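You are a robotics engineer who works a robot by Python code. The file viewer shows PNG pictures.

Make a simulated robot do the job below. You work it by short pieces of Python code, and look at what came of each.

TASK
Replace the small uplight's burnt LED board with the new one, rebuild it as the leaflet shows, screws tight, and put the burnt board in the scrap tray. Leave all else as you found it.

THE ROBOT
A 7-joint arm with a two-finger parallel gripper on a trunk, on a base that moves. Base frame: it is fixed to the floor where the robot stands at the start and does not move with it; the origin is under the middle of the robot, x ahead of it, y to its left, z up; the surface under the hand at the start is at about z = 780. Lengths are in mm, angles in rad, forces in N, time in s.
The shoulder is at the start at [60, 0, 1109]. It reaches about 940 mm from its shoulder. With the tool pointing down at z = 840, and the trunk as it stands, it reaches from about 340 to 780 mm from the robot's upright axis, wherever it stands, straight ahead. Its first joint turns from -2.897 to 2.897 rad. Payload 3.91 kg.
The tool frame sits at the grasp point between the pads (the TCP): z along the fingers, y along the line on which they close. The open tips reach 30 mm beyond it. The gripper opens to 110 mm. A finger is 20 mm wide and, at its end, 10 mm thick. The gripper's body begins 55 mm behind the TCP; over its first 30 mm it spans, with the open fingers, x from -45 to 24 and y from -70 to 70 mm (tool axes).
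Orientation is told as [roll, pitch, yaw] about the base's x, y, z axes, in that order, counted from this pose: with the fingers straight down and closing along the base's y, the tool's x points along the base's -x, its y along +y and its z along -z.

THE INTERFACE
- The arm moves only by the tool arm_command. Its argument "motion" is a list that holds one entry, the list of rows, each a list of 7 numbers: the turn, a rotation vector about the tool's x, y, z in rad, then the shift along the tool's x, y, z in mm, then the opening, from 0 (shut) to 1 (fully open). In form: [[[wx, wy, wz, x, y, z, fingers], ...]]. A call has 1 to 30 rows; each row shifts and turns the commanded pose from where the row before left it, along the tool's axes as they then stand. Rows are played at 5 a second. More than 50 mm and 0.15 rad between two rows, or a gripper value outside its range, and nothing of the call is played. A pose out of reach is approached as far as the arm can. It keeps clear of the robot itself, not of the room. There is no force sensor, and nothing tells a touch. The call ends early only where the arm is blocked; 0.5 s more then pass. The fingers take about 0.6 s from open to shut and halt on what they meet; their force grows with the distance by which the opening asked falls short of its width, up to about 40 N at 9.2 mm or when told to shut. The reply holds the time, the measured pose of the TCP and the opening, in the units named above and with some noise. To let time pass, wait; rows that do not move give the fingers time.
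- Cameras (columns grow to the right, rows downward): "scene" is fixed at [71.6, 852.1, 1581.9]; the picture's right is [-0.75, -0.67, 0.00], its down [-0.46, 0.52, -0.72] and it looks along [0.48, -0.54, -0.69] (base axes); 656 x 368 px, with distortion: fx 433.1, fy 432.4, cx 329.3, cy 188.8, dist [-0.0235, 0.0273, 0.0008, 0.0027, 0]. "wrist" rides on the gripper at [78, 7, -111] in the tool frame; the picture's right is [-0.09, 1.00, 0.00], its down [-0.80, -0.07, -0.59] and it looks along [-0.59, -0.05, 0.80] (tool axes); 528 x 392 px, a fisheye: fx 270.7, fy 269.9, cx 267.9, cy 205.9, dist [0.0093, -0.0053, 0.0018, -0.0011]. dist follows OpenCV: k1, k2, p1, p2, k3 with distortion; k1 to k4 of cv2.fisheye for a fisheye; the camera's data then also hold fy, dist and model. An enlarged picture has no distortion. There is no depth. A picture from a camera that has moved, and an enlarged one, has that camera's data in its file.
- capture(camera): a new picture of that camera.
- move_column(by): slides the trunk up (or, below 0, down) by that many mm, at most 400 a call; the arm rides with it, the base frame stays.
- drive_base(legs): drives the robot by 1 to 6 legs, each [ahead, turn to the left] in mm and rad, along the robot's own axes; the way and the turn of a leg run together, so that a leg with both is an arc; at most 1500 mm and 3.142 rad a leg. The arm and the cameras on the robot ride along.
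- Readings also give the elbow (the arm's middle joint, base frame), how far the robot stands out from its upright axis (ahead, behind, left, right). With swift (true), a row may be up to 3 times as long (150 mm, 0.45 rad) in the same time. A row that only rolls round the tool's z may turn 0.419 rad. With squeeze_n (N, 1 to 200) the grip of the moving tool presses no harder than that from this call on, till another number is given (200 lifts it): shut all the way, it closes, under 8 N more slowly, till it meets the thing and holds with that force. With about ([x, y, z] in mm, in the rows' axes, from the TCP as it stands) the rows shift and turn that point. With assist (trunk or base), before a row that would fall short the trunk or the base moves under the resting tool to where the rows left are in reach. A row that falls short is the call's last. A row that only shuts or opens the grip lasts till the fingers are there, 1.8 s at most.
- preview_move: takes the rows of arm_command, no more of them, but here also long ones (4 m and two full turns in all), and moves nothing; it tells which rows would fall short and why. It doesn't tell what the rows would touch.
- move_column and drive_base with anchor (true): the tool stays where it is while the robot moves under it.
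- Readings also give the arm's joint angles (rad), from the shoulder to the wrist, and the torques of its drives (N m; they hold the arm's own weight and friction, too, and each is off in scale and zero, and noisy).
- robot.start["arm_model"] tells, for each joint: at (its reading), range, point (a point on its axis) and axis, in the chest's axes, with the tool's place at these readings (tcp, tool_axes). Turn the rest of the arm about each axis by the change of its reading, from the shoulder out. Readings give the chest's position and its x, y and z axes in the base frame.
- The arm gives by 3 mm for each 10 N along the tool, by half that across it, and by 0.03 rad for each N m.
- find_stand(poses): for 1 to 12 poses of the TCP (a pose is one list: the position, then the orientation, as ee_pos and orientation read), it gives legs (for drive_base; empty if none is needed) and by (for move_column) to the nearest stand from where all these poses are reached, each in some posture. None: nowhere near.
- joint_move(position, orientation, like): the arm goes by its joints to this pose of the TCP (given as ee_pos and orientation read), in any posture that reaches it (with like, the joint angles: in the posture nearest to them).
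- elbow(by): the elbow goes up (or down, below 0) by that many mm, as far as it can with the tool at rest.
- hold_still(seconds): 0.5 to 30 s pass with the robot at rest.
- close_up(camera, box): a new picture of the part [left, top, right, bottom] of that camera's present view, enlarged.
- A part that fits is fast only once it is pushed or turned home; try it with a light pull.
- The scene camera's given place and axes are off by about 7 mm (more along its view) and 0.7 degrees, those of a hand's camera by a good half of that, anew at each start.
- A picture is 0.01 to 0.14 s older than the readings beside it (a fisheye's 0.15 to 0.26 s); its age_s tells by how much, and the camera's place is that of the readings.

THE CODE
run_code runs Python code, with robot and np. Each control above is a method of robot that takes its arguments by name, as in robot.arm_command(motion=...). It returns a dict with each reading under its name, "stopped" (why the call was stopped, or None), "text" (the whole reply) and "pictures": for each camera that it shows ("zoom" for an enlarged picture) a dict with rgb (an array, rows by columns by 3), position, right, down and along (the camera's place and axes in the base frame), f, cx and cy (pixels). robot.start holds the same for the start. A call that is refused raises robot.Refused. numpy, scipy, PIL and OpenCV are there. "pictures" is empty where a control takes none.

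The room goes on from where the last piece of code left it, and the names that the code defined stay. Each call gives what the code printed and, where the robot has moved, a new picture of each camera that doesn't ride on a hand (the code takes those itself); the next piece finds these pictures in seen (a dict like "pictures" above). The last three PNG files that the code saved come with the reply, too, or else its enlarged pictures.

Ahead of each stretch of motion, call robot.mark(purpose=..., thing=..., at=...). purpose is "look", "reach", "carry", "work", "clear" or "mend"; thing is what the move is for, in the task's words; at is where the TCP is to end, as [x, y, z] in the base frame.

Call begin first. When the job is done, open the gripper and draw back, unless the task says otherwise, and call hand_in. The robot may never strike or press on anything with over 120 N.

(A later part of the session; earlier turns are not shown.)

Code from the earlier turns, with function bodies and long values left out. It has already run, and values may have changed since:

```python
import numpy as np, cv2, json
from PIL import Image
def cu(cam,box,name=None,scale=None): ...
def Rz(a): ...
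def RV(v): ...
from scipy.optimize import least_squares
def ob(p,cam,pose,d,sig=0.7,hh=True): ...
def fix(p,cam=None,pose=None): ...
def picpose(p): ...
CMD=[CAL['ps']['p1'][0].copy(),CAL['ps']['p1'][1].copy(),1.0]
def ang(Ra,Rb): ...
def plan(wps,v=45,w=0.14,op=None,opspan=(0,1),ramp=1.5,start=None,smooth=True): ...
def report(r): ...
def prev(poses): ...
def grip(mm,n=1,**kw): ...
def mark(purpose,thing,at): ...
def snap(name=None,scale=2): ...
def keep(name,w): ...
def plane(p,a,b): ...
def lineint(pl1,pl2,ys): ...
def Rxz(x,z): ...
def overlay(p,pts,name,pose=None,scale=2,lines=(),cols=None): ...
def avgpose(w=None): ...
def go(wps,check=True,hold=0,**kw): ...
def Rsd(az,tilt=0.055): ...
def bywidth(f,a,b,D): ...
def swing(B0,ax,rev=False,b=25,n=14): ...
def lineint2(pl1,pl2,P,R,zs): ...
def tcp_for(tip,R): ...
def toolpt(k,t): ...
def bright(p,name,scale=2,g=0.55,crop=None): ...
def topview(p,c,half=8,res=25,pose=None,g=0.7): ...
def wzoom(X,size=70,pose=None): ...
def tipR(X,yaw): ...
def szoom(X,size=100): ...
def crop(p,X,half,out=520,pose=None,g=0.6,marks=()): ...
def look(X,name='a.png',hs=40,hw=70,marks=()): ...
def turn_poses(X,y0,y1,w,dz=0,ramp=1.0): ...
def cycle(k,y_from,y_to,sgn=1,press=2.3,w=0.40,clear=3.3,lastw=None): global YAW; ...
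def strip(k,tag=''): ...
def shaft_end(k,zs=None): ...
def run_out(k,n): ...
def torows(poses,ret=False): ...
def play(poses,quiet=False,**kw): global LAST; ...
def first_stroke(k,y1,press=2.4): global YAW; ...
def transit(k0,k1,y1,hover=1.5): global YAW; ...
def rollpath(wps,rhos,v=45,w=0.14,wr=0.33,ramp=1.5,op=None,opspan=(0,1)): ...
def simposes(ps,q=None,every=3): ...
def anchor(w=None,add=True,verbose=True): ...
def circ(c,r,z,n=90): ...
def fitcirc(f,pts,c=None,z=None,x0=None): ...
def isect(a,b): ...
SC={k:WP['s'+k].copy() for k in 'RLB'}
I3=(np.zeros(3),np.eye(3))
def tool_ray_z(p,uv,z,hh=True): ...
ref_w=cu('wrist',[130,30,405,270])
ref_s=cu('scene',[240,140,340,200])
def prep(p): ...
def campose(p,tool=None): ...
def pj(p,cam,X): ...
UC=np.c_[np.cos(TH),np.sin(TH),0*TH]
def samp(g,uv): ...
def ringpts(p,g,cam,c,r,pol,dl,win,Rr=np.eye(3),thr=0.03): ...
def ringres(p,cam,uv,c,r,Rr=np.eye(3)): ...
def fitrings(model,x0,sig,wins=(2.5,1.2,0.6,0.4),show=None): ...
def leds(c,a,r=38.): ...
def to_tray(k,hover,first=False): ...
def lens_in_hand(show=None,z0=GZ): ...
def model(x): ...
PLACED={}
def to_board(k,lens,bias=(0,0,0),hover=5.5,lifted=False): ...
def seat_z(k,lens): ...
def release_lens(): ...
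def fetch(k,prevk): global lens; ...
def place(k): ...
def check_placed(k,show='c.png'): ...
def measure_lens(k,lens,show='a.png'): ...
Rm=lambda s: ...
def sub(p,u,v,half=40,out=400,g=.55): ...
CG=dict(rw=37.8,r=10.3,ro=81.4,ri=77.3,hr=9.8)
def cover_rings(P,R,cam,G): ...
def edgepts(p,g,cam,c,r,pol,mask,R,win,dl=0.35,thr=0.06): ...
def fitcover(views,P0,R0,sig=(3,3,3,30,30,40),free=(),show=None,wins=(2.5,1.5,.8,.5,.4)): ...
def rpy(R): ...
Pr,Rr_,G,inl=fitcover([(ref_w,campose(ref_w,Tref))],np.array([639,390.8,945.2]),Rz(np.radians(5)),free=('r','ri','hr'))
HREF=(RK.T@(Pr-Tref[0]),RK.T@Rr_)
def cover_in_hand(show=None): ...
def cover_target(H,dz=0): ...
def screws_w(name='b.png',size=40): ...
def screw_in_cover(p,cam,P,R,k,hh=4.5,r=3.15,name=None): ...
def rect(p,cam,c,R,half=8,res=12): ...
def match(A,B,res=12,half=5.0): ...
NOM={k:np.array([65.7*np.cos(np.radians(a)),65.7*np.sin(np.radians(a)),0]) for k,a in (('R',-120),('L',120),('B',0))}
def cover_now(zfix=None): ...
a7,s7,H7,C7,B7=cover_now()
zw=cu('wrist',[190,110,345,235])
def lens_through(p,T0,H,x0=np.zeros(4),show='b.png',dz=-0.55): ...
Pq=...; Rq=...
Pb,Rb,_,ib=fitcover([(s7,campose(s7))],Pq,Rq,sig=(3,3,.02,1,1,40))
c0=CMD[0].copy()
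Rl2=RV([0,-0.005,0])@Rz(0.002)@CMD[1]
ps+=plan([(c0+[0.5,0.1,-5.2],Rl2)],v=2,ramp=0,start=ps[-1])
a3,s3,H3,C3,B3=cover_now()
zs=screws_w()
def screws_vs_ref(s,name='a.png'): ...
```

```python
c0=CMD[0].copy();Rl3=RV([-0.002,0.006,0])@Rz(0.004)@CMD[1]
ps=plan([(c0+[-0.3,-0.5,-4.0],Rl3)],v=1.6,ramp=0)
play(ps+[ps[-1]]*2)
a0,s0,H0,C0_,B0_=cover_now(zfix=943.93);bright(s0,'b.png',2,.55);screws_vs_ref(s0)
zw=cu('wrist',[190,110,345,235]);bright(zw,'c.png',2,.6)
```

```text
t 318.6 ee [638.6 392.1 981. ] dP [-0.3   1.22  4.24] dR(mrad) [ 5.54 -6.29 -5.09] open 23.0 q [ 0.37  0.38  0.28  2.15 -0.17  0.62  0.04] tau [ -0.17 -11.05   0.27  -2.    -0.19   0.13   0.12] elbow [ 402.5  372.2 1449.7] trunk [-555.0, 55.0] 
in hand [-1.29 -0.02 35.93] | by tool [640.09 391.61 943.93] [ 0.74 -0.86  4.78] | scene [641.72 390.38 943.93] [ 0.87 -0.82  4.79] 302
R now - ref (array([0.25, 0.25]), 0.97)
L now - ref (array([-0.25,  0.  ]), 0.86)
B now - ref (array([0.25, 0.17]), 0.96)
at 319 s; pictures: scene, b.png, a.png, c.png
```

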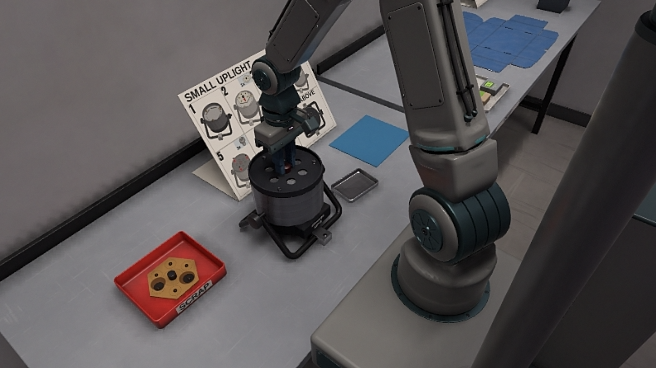

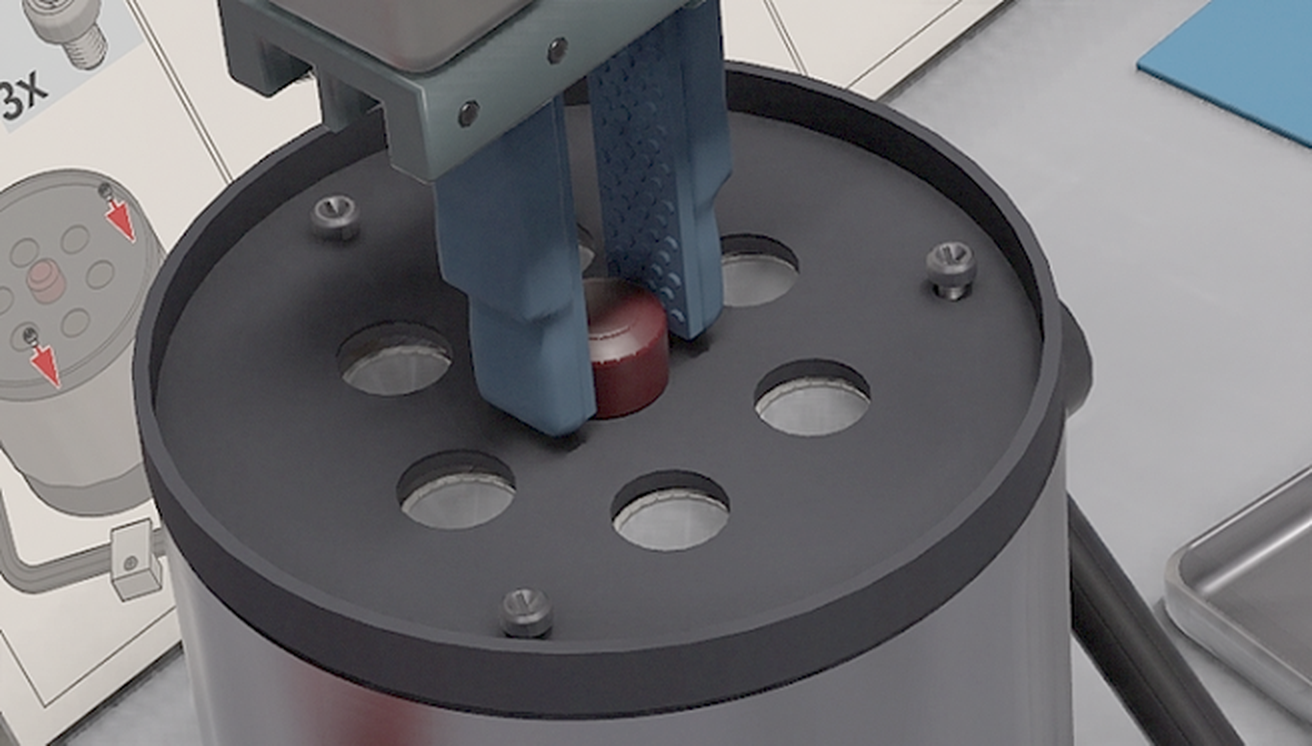

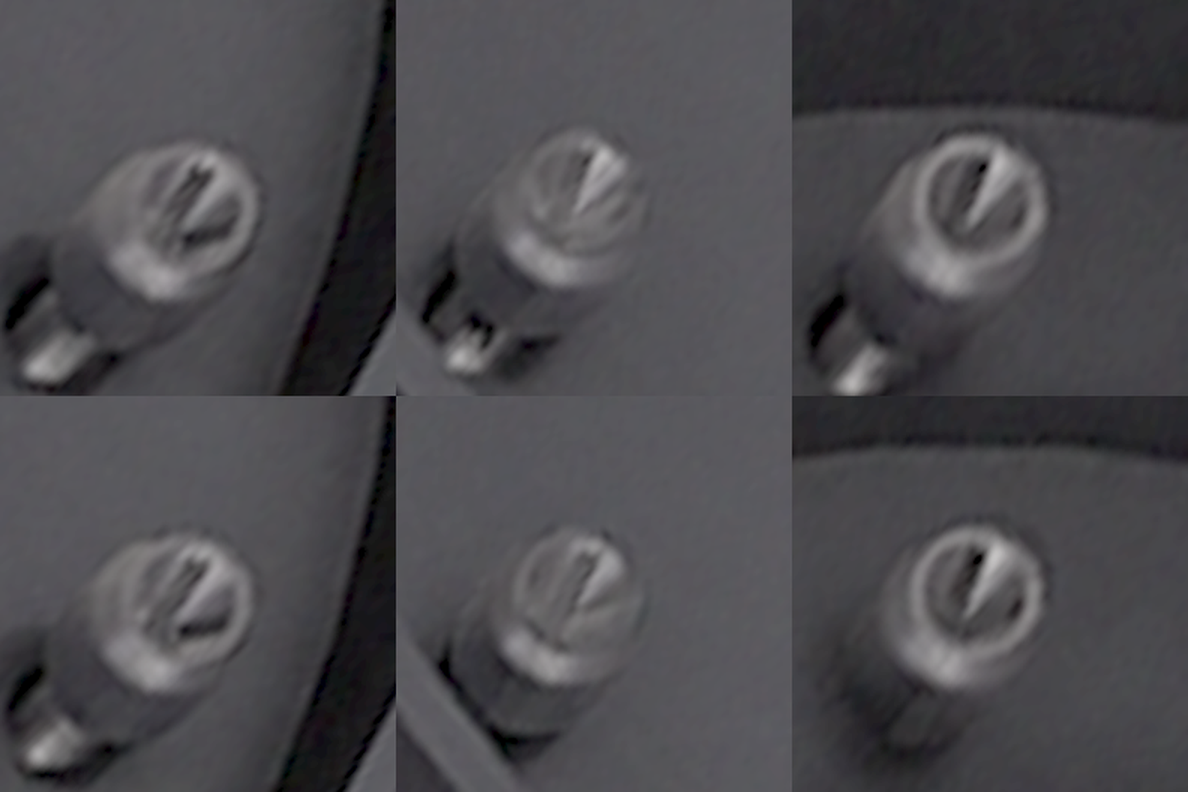

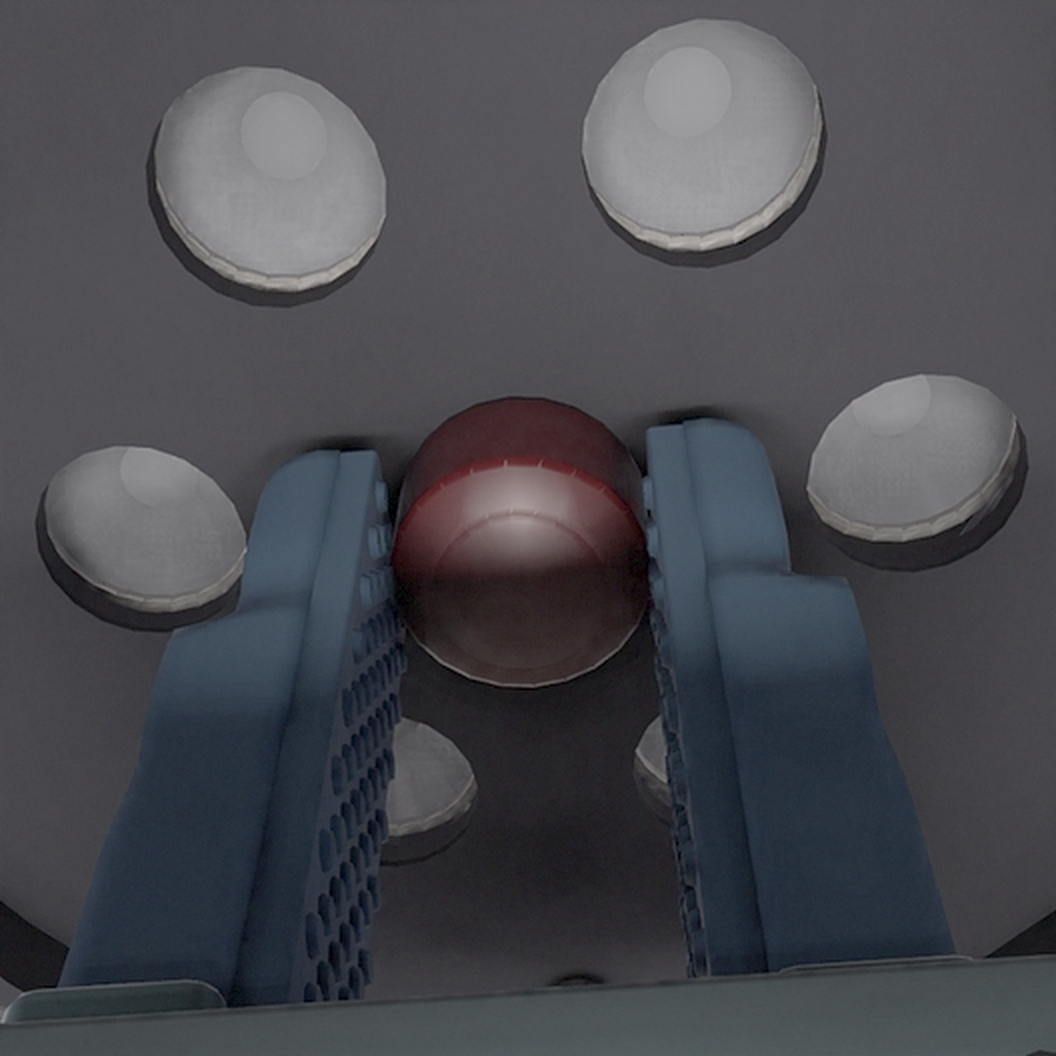

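```python
T0=avgpose();print(T0[0],CMD[0])
Pq,Rq=lens_through(zw,T0,H0,[0,0,1,0]);print(Pq,rpy(Rq))
for k in 'RL':
    z=wzoom(SC[k]+[0,0,4],40);a=np.radians({'R':-120,'L':120}[k])
    hh=(SC[k][2]+4.0)-(Pq+Rq@NOM[k])[2];print(k,'hh',hh,screw_in_cover(z,campose(z,I3),H0[0],H0[1],k,hh=hh)[:2])
    print('   ref',screw_in_cover(ref_w,campose(ref_w,I3),HREF[0],HREF[1],k,hh=8.5)[:2])
def flick(A,B,name):
    a=np.log(A['rgb'].astype(float).mean(2)+12);b=np.log(B['rgb'].astype(float).mean(2)+12);n=lambda x:np.clip((x-2.8)/2.2*255,0,255).astype(np.uint8)
    Image.fromarray(np.dstack([n(a),n(b),n(b)])).resize((a.shape[1]*2,a.shape[0]*2),Image.LANCZOS).save(name)
flick(ref_s,s0,'a.png')
```

```text
[638.64 391.47 981.14] [638.9  390.88 976.76]
{2: 16, 4: 20, 1: 25, 3: 13} [-0.65 -0.09  1.56 -0.05]
[639.43 391.52 946.78] [ 0.74 -0.86  4.77]
R hh 7.3869369883796026 (array([-0.27, -1.24,  0.11]), [72])
   ref (array([-0.68, -1.14,  0.07]), [72])
L hh 5.923760791823042 (array([-0.94, -0.09,  0.12]), [72])
   ref (array([-0.32, -0.54,  0.09]), [72])
at 319 s; pictures: b.png, a.png
```

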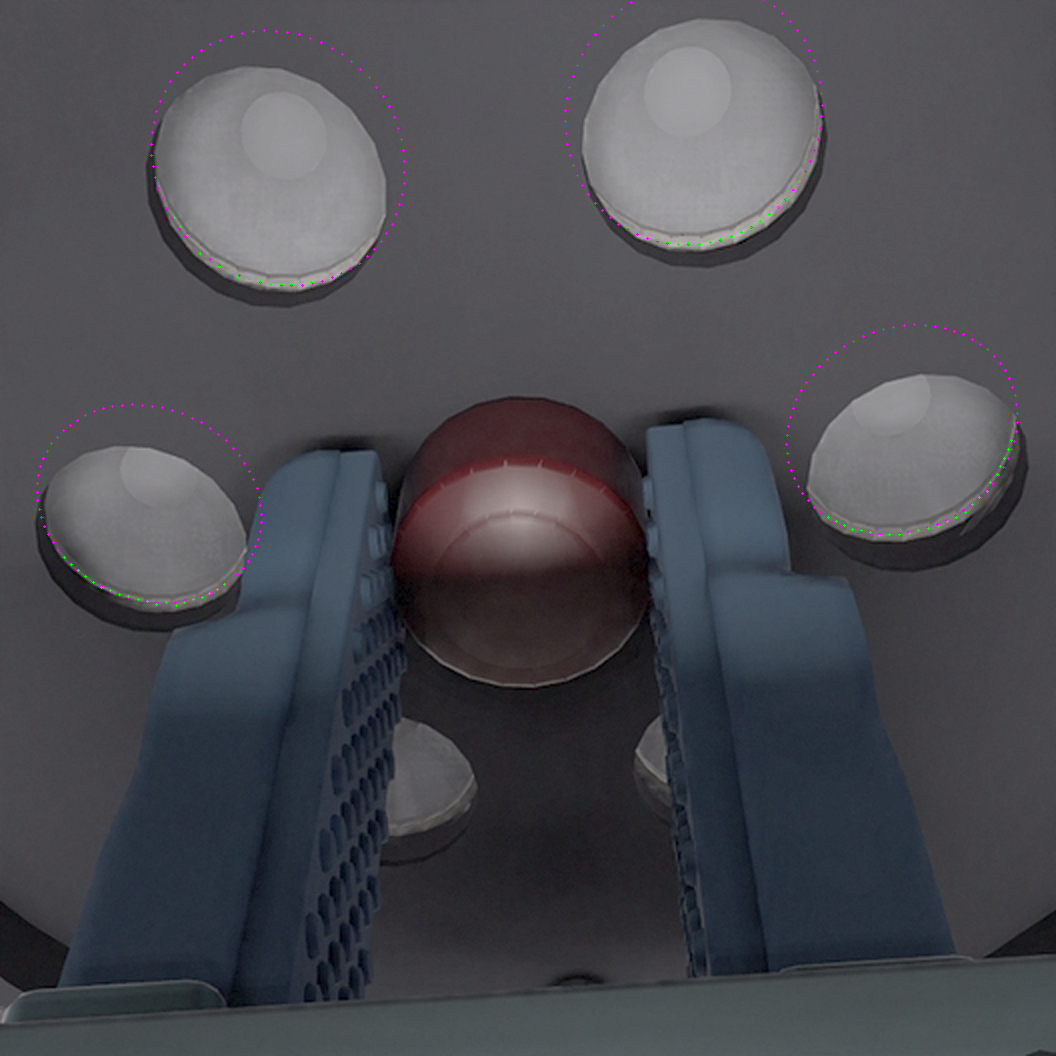

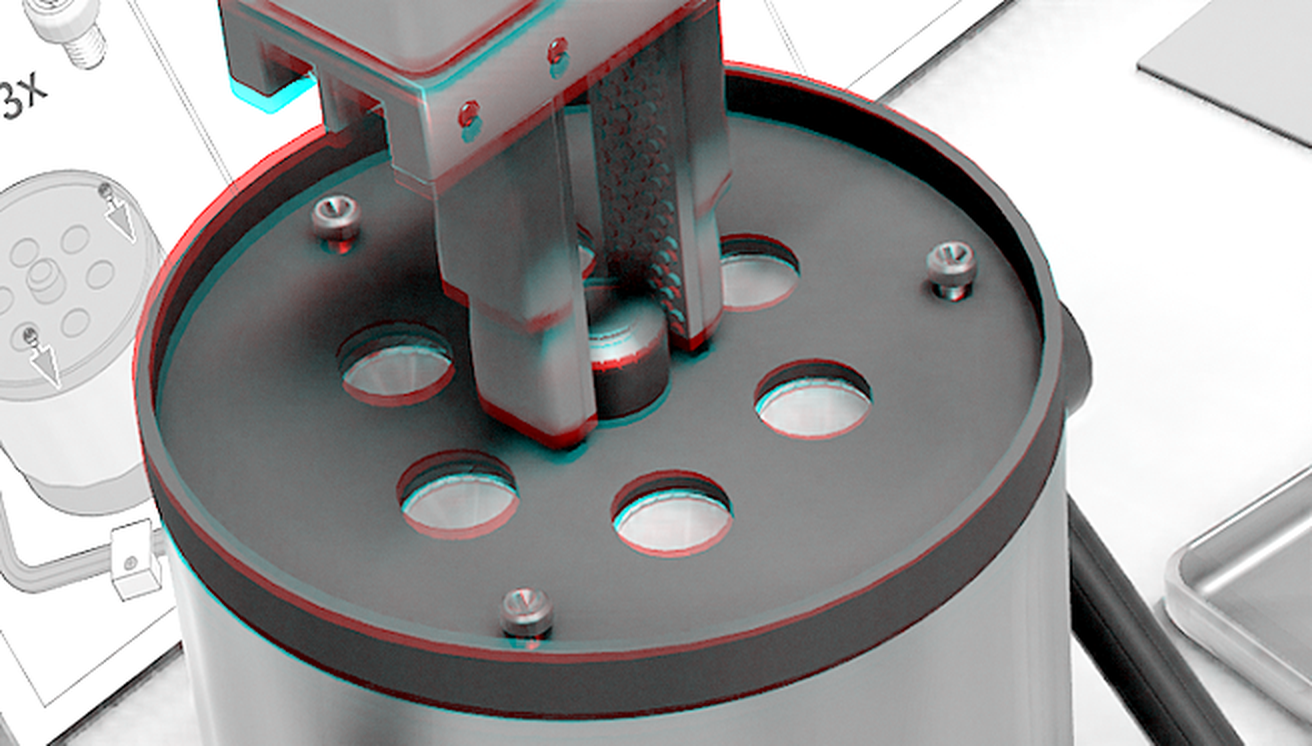

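```python
c0=CMD[0].copy();mark('work','cover',c0+[-0.7,-0.9,1.6])
ps=[(c0+[-0.2,-0.25,1.6],CMD[1],CMD[2]),(c0+[-0.5,-0.6,2.4],CMD[1],CMD[2]),(c0+[-0.7,-0.9,2.4],CMD[1],CMD[2]),(c0+[-0.7,-0.9,1.6],CMD[1],CMD[2])]
play(ps+[ps[-1]]*2)
a0,s0,H0,C0_,B0_=cover_now(zfix=943.93);screws_vs_ref(s0,'b.png');flick(ref_s,s0,'a.png')
zw=cu('wrist',[190,110,345,235]);bright(zw,'c.png',2,.6)
```

```text
t 319.9 ee [638.5 390.8 980. ] dP [0.3  0.82 1.64] dR(mrad) [-2.73 -2.91 -3.09] open 23.0 q [ 0.36  0.38  0.27  2.15 -0.18  0.62  0.04] tau [  0.68 -13.92   0.09  -3.52  -0.18   0.32   0.1 ] elbow [ 404.6  374.9 1449.4] trunk [-555.0, 55.0] 
in hand [-1.26 -0.   35.95] | by tool [639.82 390.09 943.93] [ 0.22 -0.27  4.95] | scene [640.09 389.7  943.92] [ 0.36 -0.06  4.92] 308
R now - ref (array([0.25, 0.25]), 0.96)
L now - ref (array([-0.25,  0.  ]), 0.87)
B now - ref (array([0.25, 0.17]), 0.97)
at 320 s; pictures: scene, b.png, a.png, c.png
```

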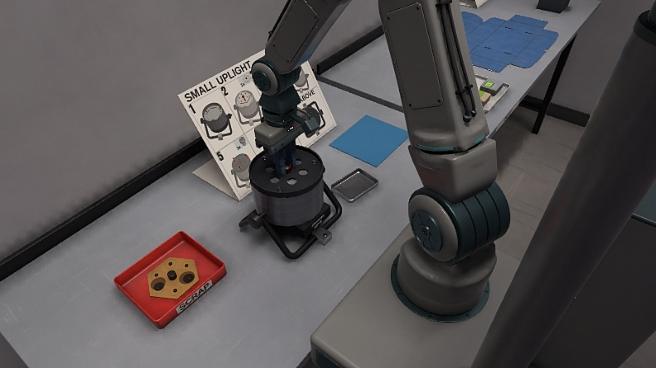

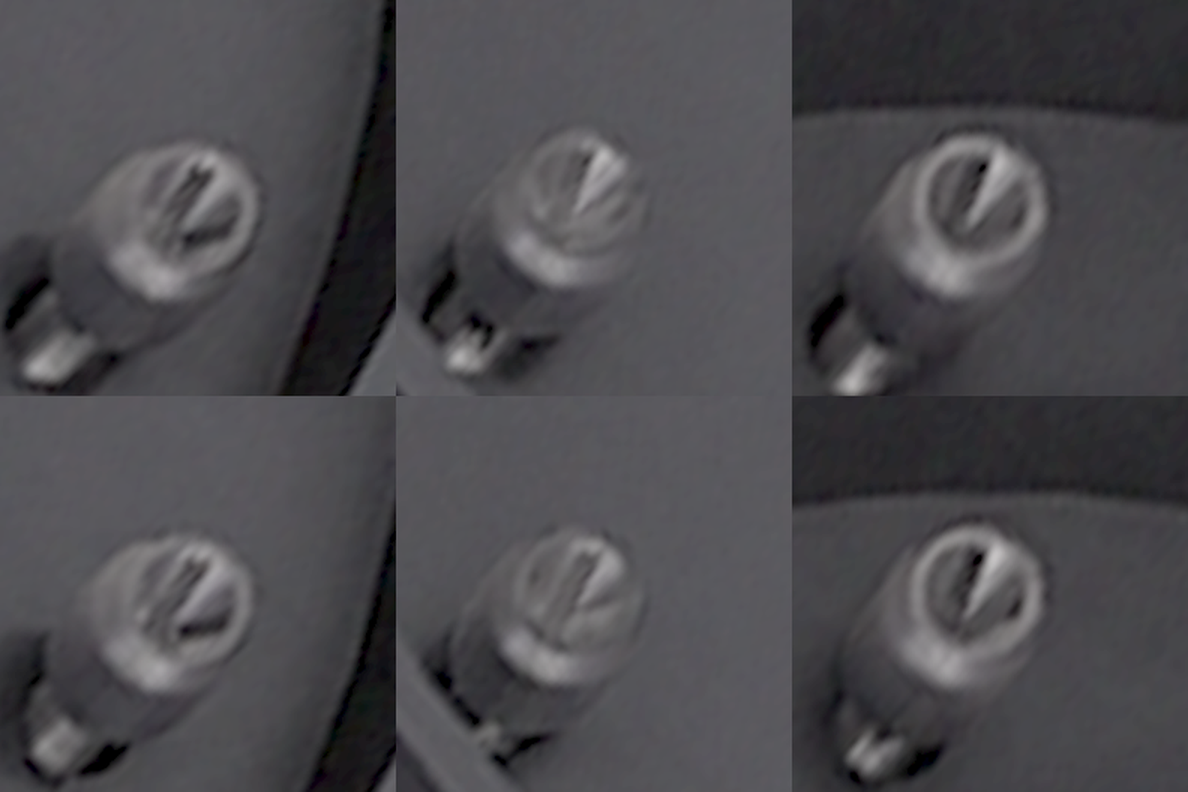

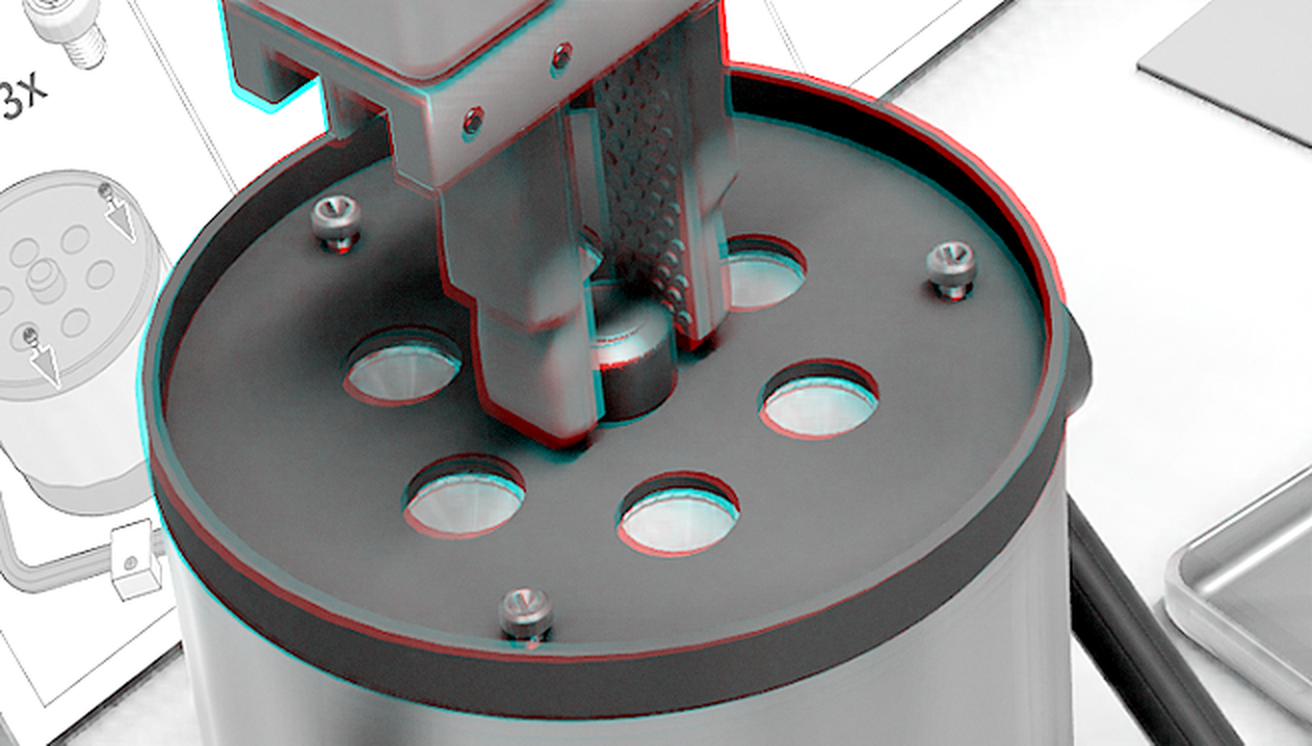

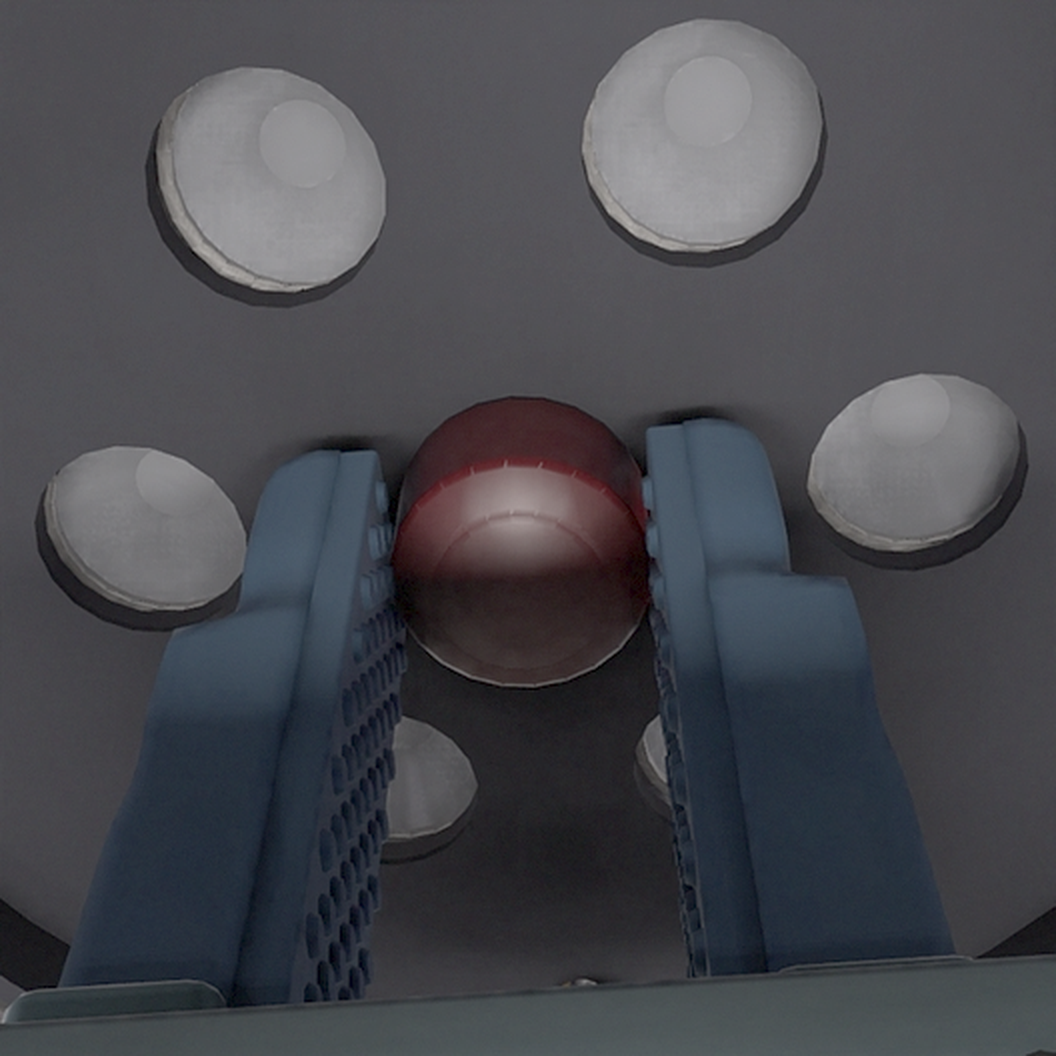

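```python
T0=avgpose();print(T0[0],CMD[0])
Pq,Rq=lens_through(zw,T0,H0,[-.5,0,1,0]);print(Pq,rpy(Rq))
def cover_by_screws(a,Ph,Rh):
    # heads are at fixed places; the pair gives the cover's offset and height
    out={}
    for k in 'RL':
        out[k]=screw_in_cover(a,campose(a,I3),Ph,Rh,k,hh=8.5)[0]
    return out
n_=cover_by_screws(a0,*H0);r_=cover_by_screws(ref_w,*HREF);print(n_,r_)
print('sep now-ref',(n_['L'][1]-n_['R'][1])-(r_['L'][1]-r_['R'][1]),' (per mm of cover height: %.2f)'%(-113.8/136))
z=cu('scene',[262,165,322,199]);bright(z,'a.png',2,.45)
```

```text
[638.55 390.26 980.44] [638.2  389.98 978.36]
{2: 2, 4: 18, 1: 18, 3: 16} [-0.24  0.3   0.42 -1.19]
[639.57 390.4  944.91] [ 0.22 -0.27  4.89]
{'R': array([-0.18,  0.62,  0.06]), 'L': array([-0.62,  1.05,  0.07])} {'R': array([-0.68, -1.14,  0.07]), 'L': array([-0.32, -0.54,  0.09])}
sep now-ref -0.1643493512901959  (per mm of cover height: -0.84)
at 320 s; pictures: b.png, a.png
```

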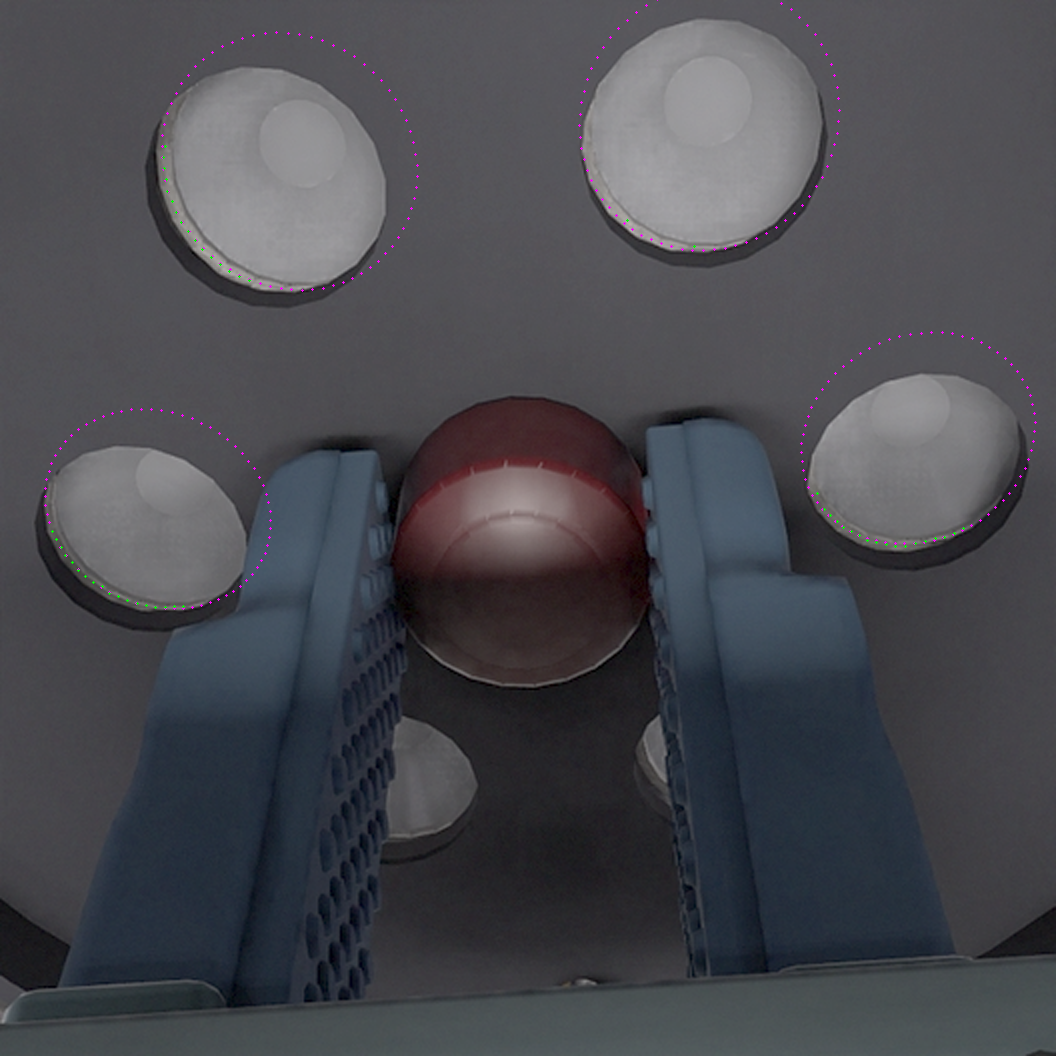

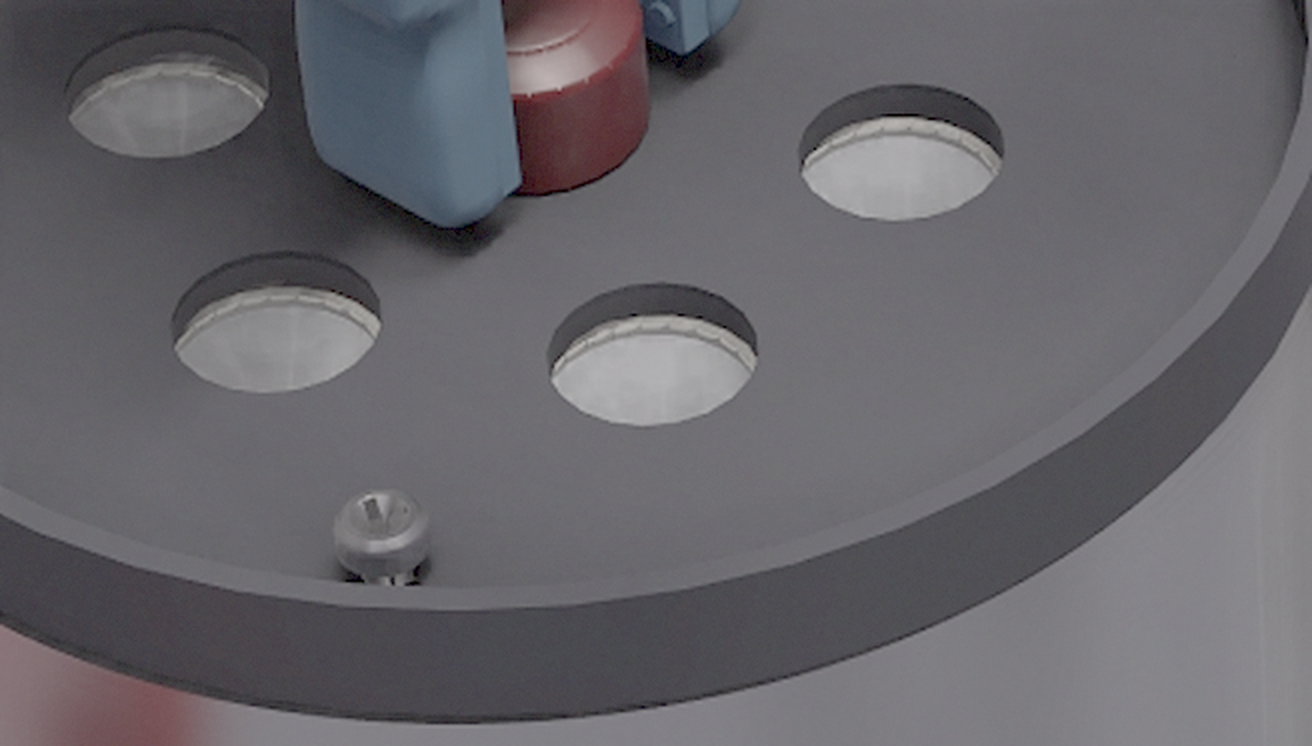

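```python
c0=CMD[0].copy();mark('work','cover',c0+[-0.1,0.7,-1.2])
ps=[(c0+[-0.1,0.7,0.3],CMD[1],CMD[2]),(c0+[-0.1,0.8,-0.5],CMD[1],CMD[2]),(c0+[-0.1,0.8,-1.4],CMD[1],CMD[2])]
play(ps+[ps[-1]]*2)
a0,s0,H0,C0_,B0_=cover_now(zfix=943.93);screws_vs_ref(s0,'b.png');flick(ref_s,s0,'a.png')
n_=cover_by_screws(a0,*H0);print(n_);print('height now-ref',((n_['L'][1]-n_['R'][1])-(r_['L'][1]-r_['R'][1]))/-0.84)
```

```text
t 321.0 ee [638.6 390.8 979.6] dP [0.5  0.02 2.64] dR(mrad) [-5.65 -4.12 -7.08] open 23.0 q [ 0.36  0.39  0.27  2.15 -0.19  0.62  0.04] tau [ -0.26 -12.88   0.58  -2.85   0.13   0.27   0.11] elbow [ 404.6  374.9 1449.4] trunk [-555.0, 55.0] 
in hand [-1.23 -0.06 35.95] | by tool [639.92 390.03 943.93] [-0.04 -0.2   4.83] | scene [639.83 389.95 943.92] [0.21 0.07 4.91] 303
R now - ref (array([0.25, 0.25]), 0.96)
L now - ref (array([-0.25,  0.  ]), 0.87)
B now - ref (array([0.25, 0.17]), 0.97)
{'R': array([-0.17,  0.53,  0.07]), 'L': array([-0.58,  1.17,  0.08])}
height now-ref -0.05114571384622413
at 321 s; pictures: scene, b.png, a.png
```

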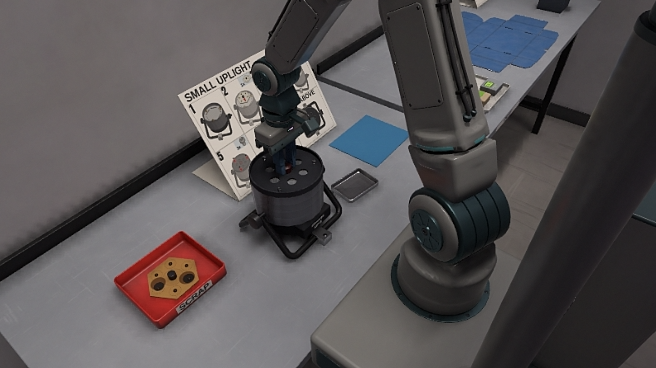

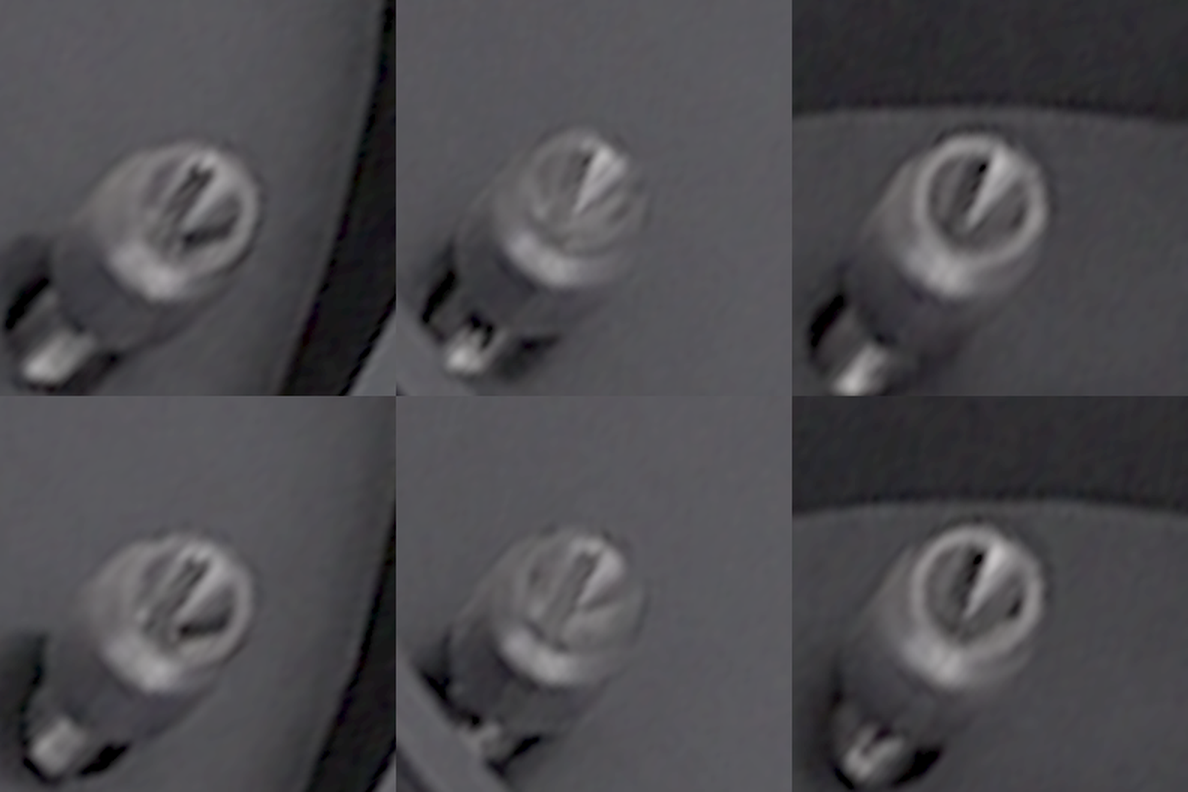

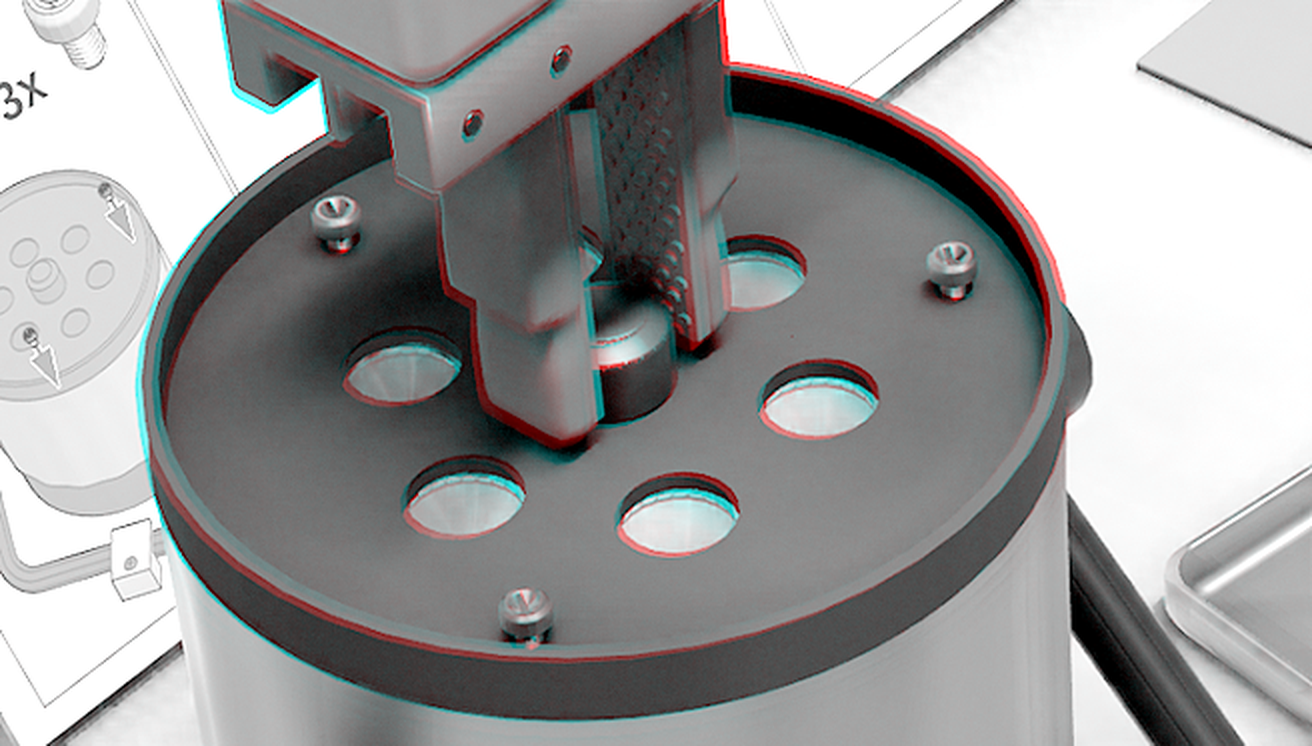

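```python
c0=CMD[0].copy();mark('clear','cover',c0+[-6,-14,62])
ps=[(c0+[0,0.1,1.6],CMD[1],CMD[2]),(c0+[0,0.1,2.6],CMD[1],CMD[2]),(c0+[0,0.1,3.0],CMD[1],27/110),(c0+[0,0.1,3.4],CMD[1],34/110),(c0+[0,0.1,4.0],CMD[1],38/110)]
ps+=plan([(c0+[0,0,30],None),(c0+[-6,-14,62],None)],v=25,op=48,start=ps[-1])
play(ps+[ps[-1]]*2)
w=snap();anchor(w);pose=avgpose(w)
ims=[];ZS={}
for k in 'RLB':
    z=wzoom(SC[k]+[0,0,4],36,pose);ZS[k]=z;ims.append(np.vstack([cv2.resize((255*(z['rgb']/255.)**.6).astype(np.uint8),(400,400)),topview(z,SC[k]+[0,0,4],8,25,pose)]))
Image.fromarray(np.hstack(ims)).save('a.png')
s=cu('scene',[240,140,340,200]);flick(ref_s,s,'b.png');bright(s,'c.png',2,.55)
Pb,Rb,_,ib=fitcover([(s,campose(s))],Pr,Rr_,sig=(3,3,.02,3,3,40));print('scene',Pb,rpy(Rb))
```

```text
t 323.8 ee [ 633.6  375.7 1037.6] dP [ 1.5  -1.08 -1.36] dR(mrad) [ 0.95  1.39 -2.09] open 48.1 q [ 0.42  0.26  0.29  2.12 -0.11  0.78 -0.06] tau [ -0.77 -13.72   0.7   -5.61  -0.01   0.16   0.13] elbow [ 362.9  377.9 1466.6] trunk [-555.0, 55.0] 
anchor [ 0.09 -0.11 -0.08  0.05  0.07 -0.13] | residual now [ 0.84 -1.12 -0.77] [ 0.57  0.19 -1.19]
scene [639.03 390.45 943.93] [0.15 0.08 5.  ]
at 324 s; pictures: scene, a.png, b.png, c.png
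```

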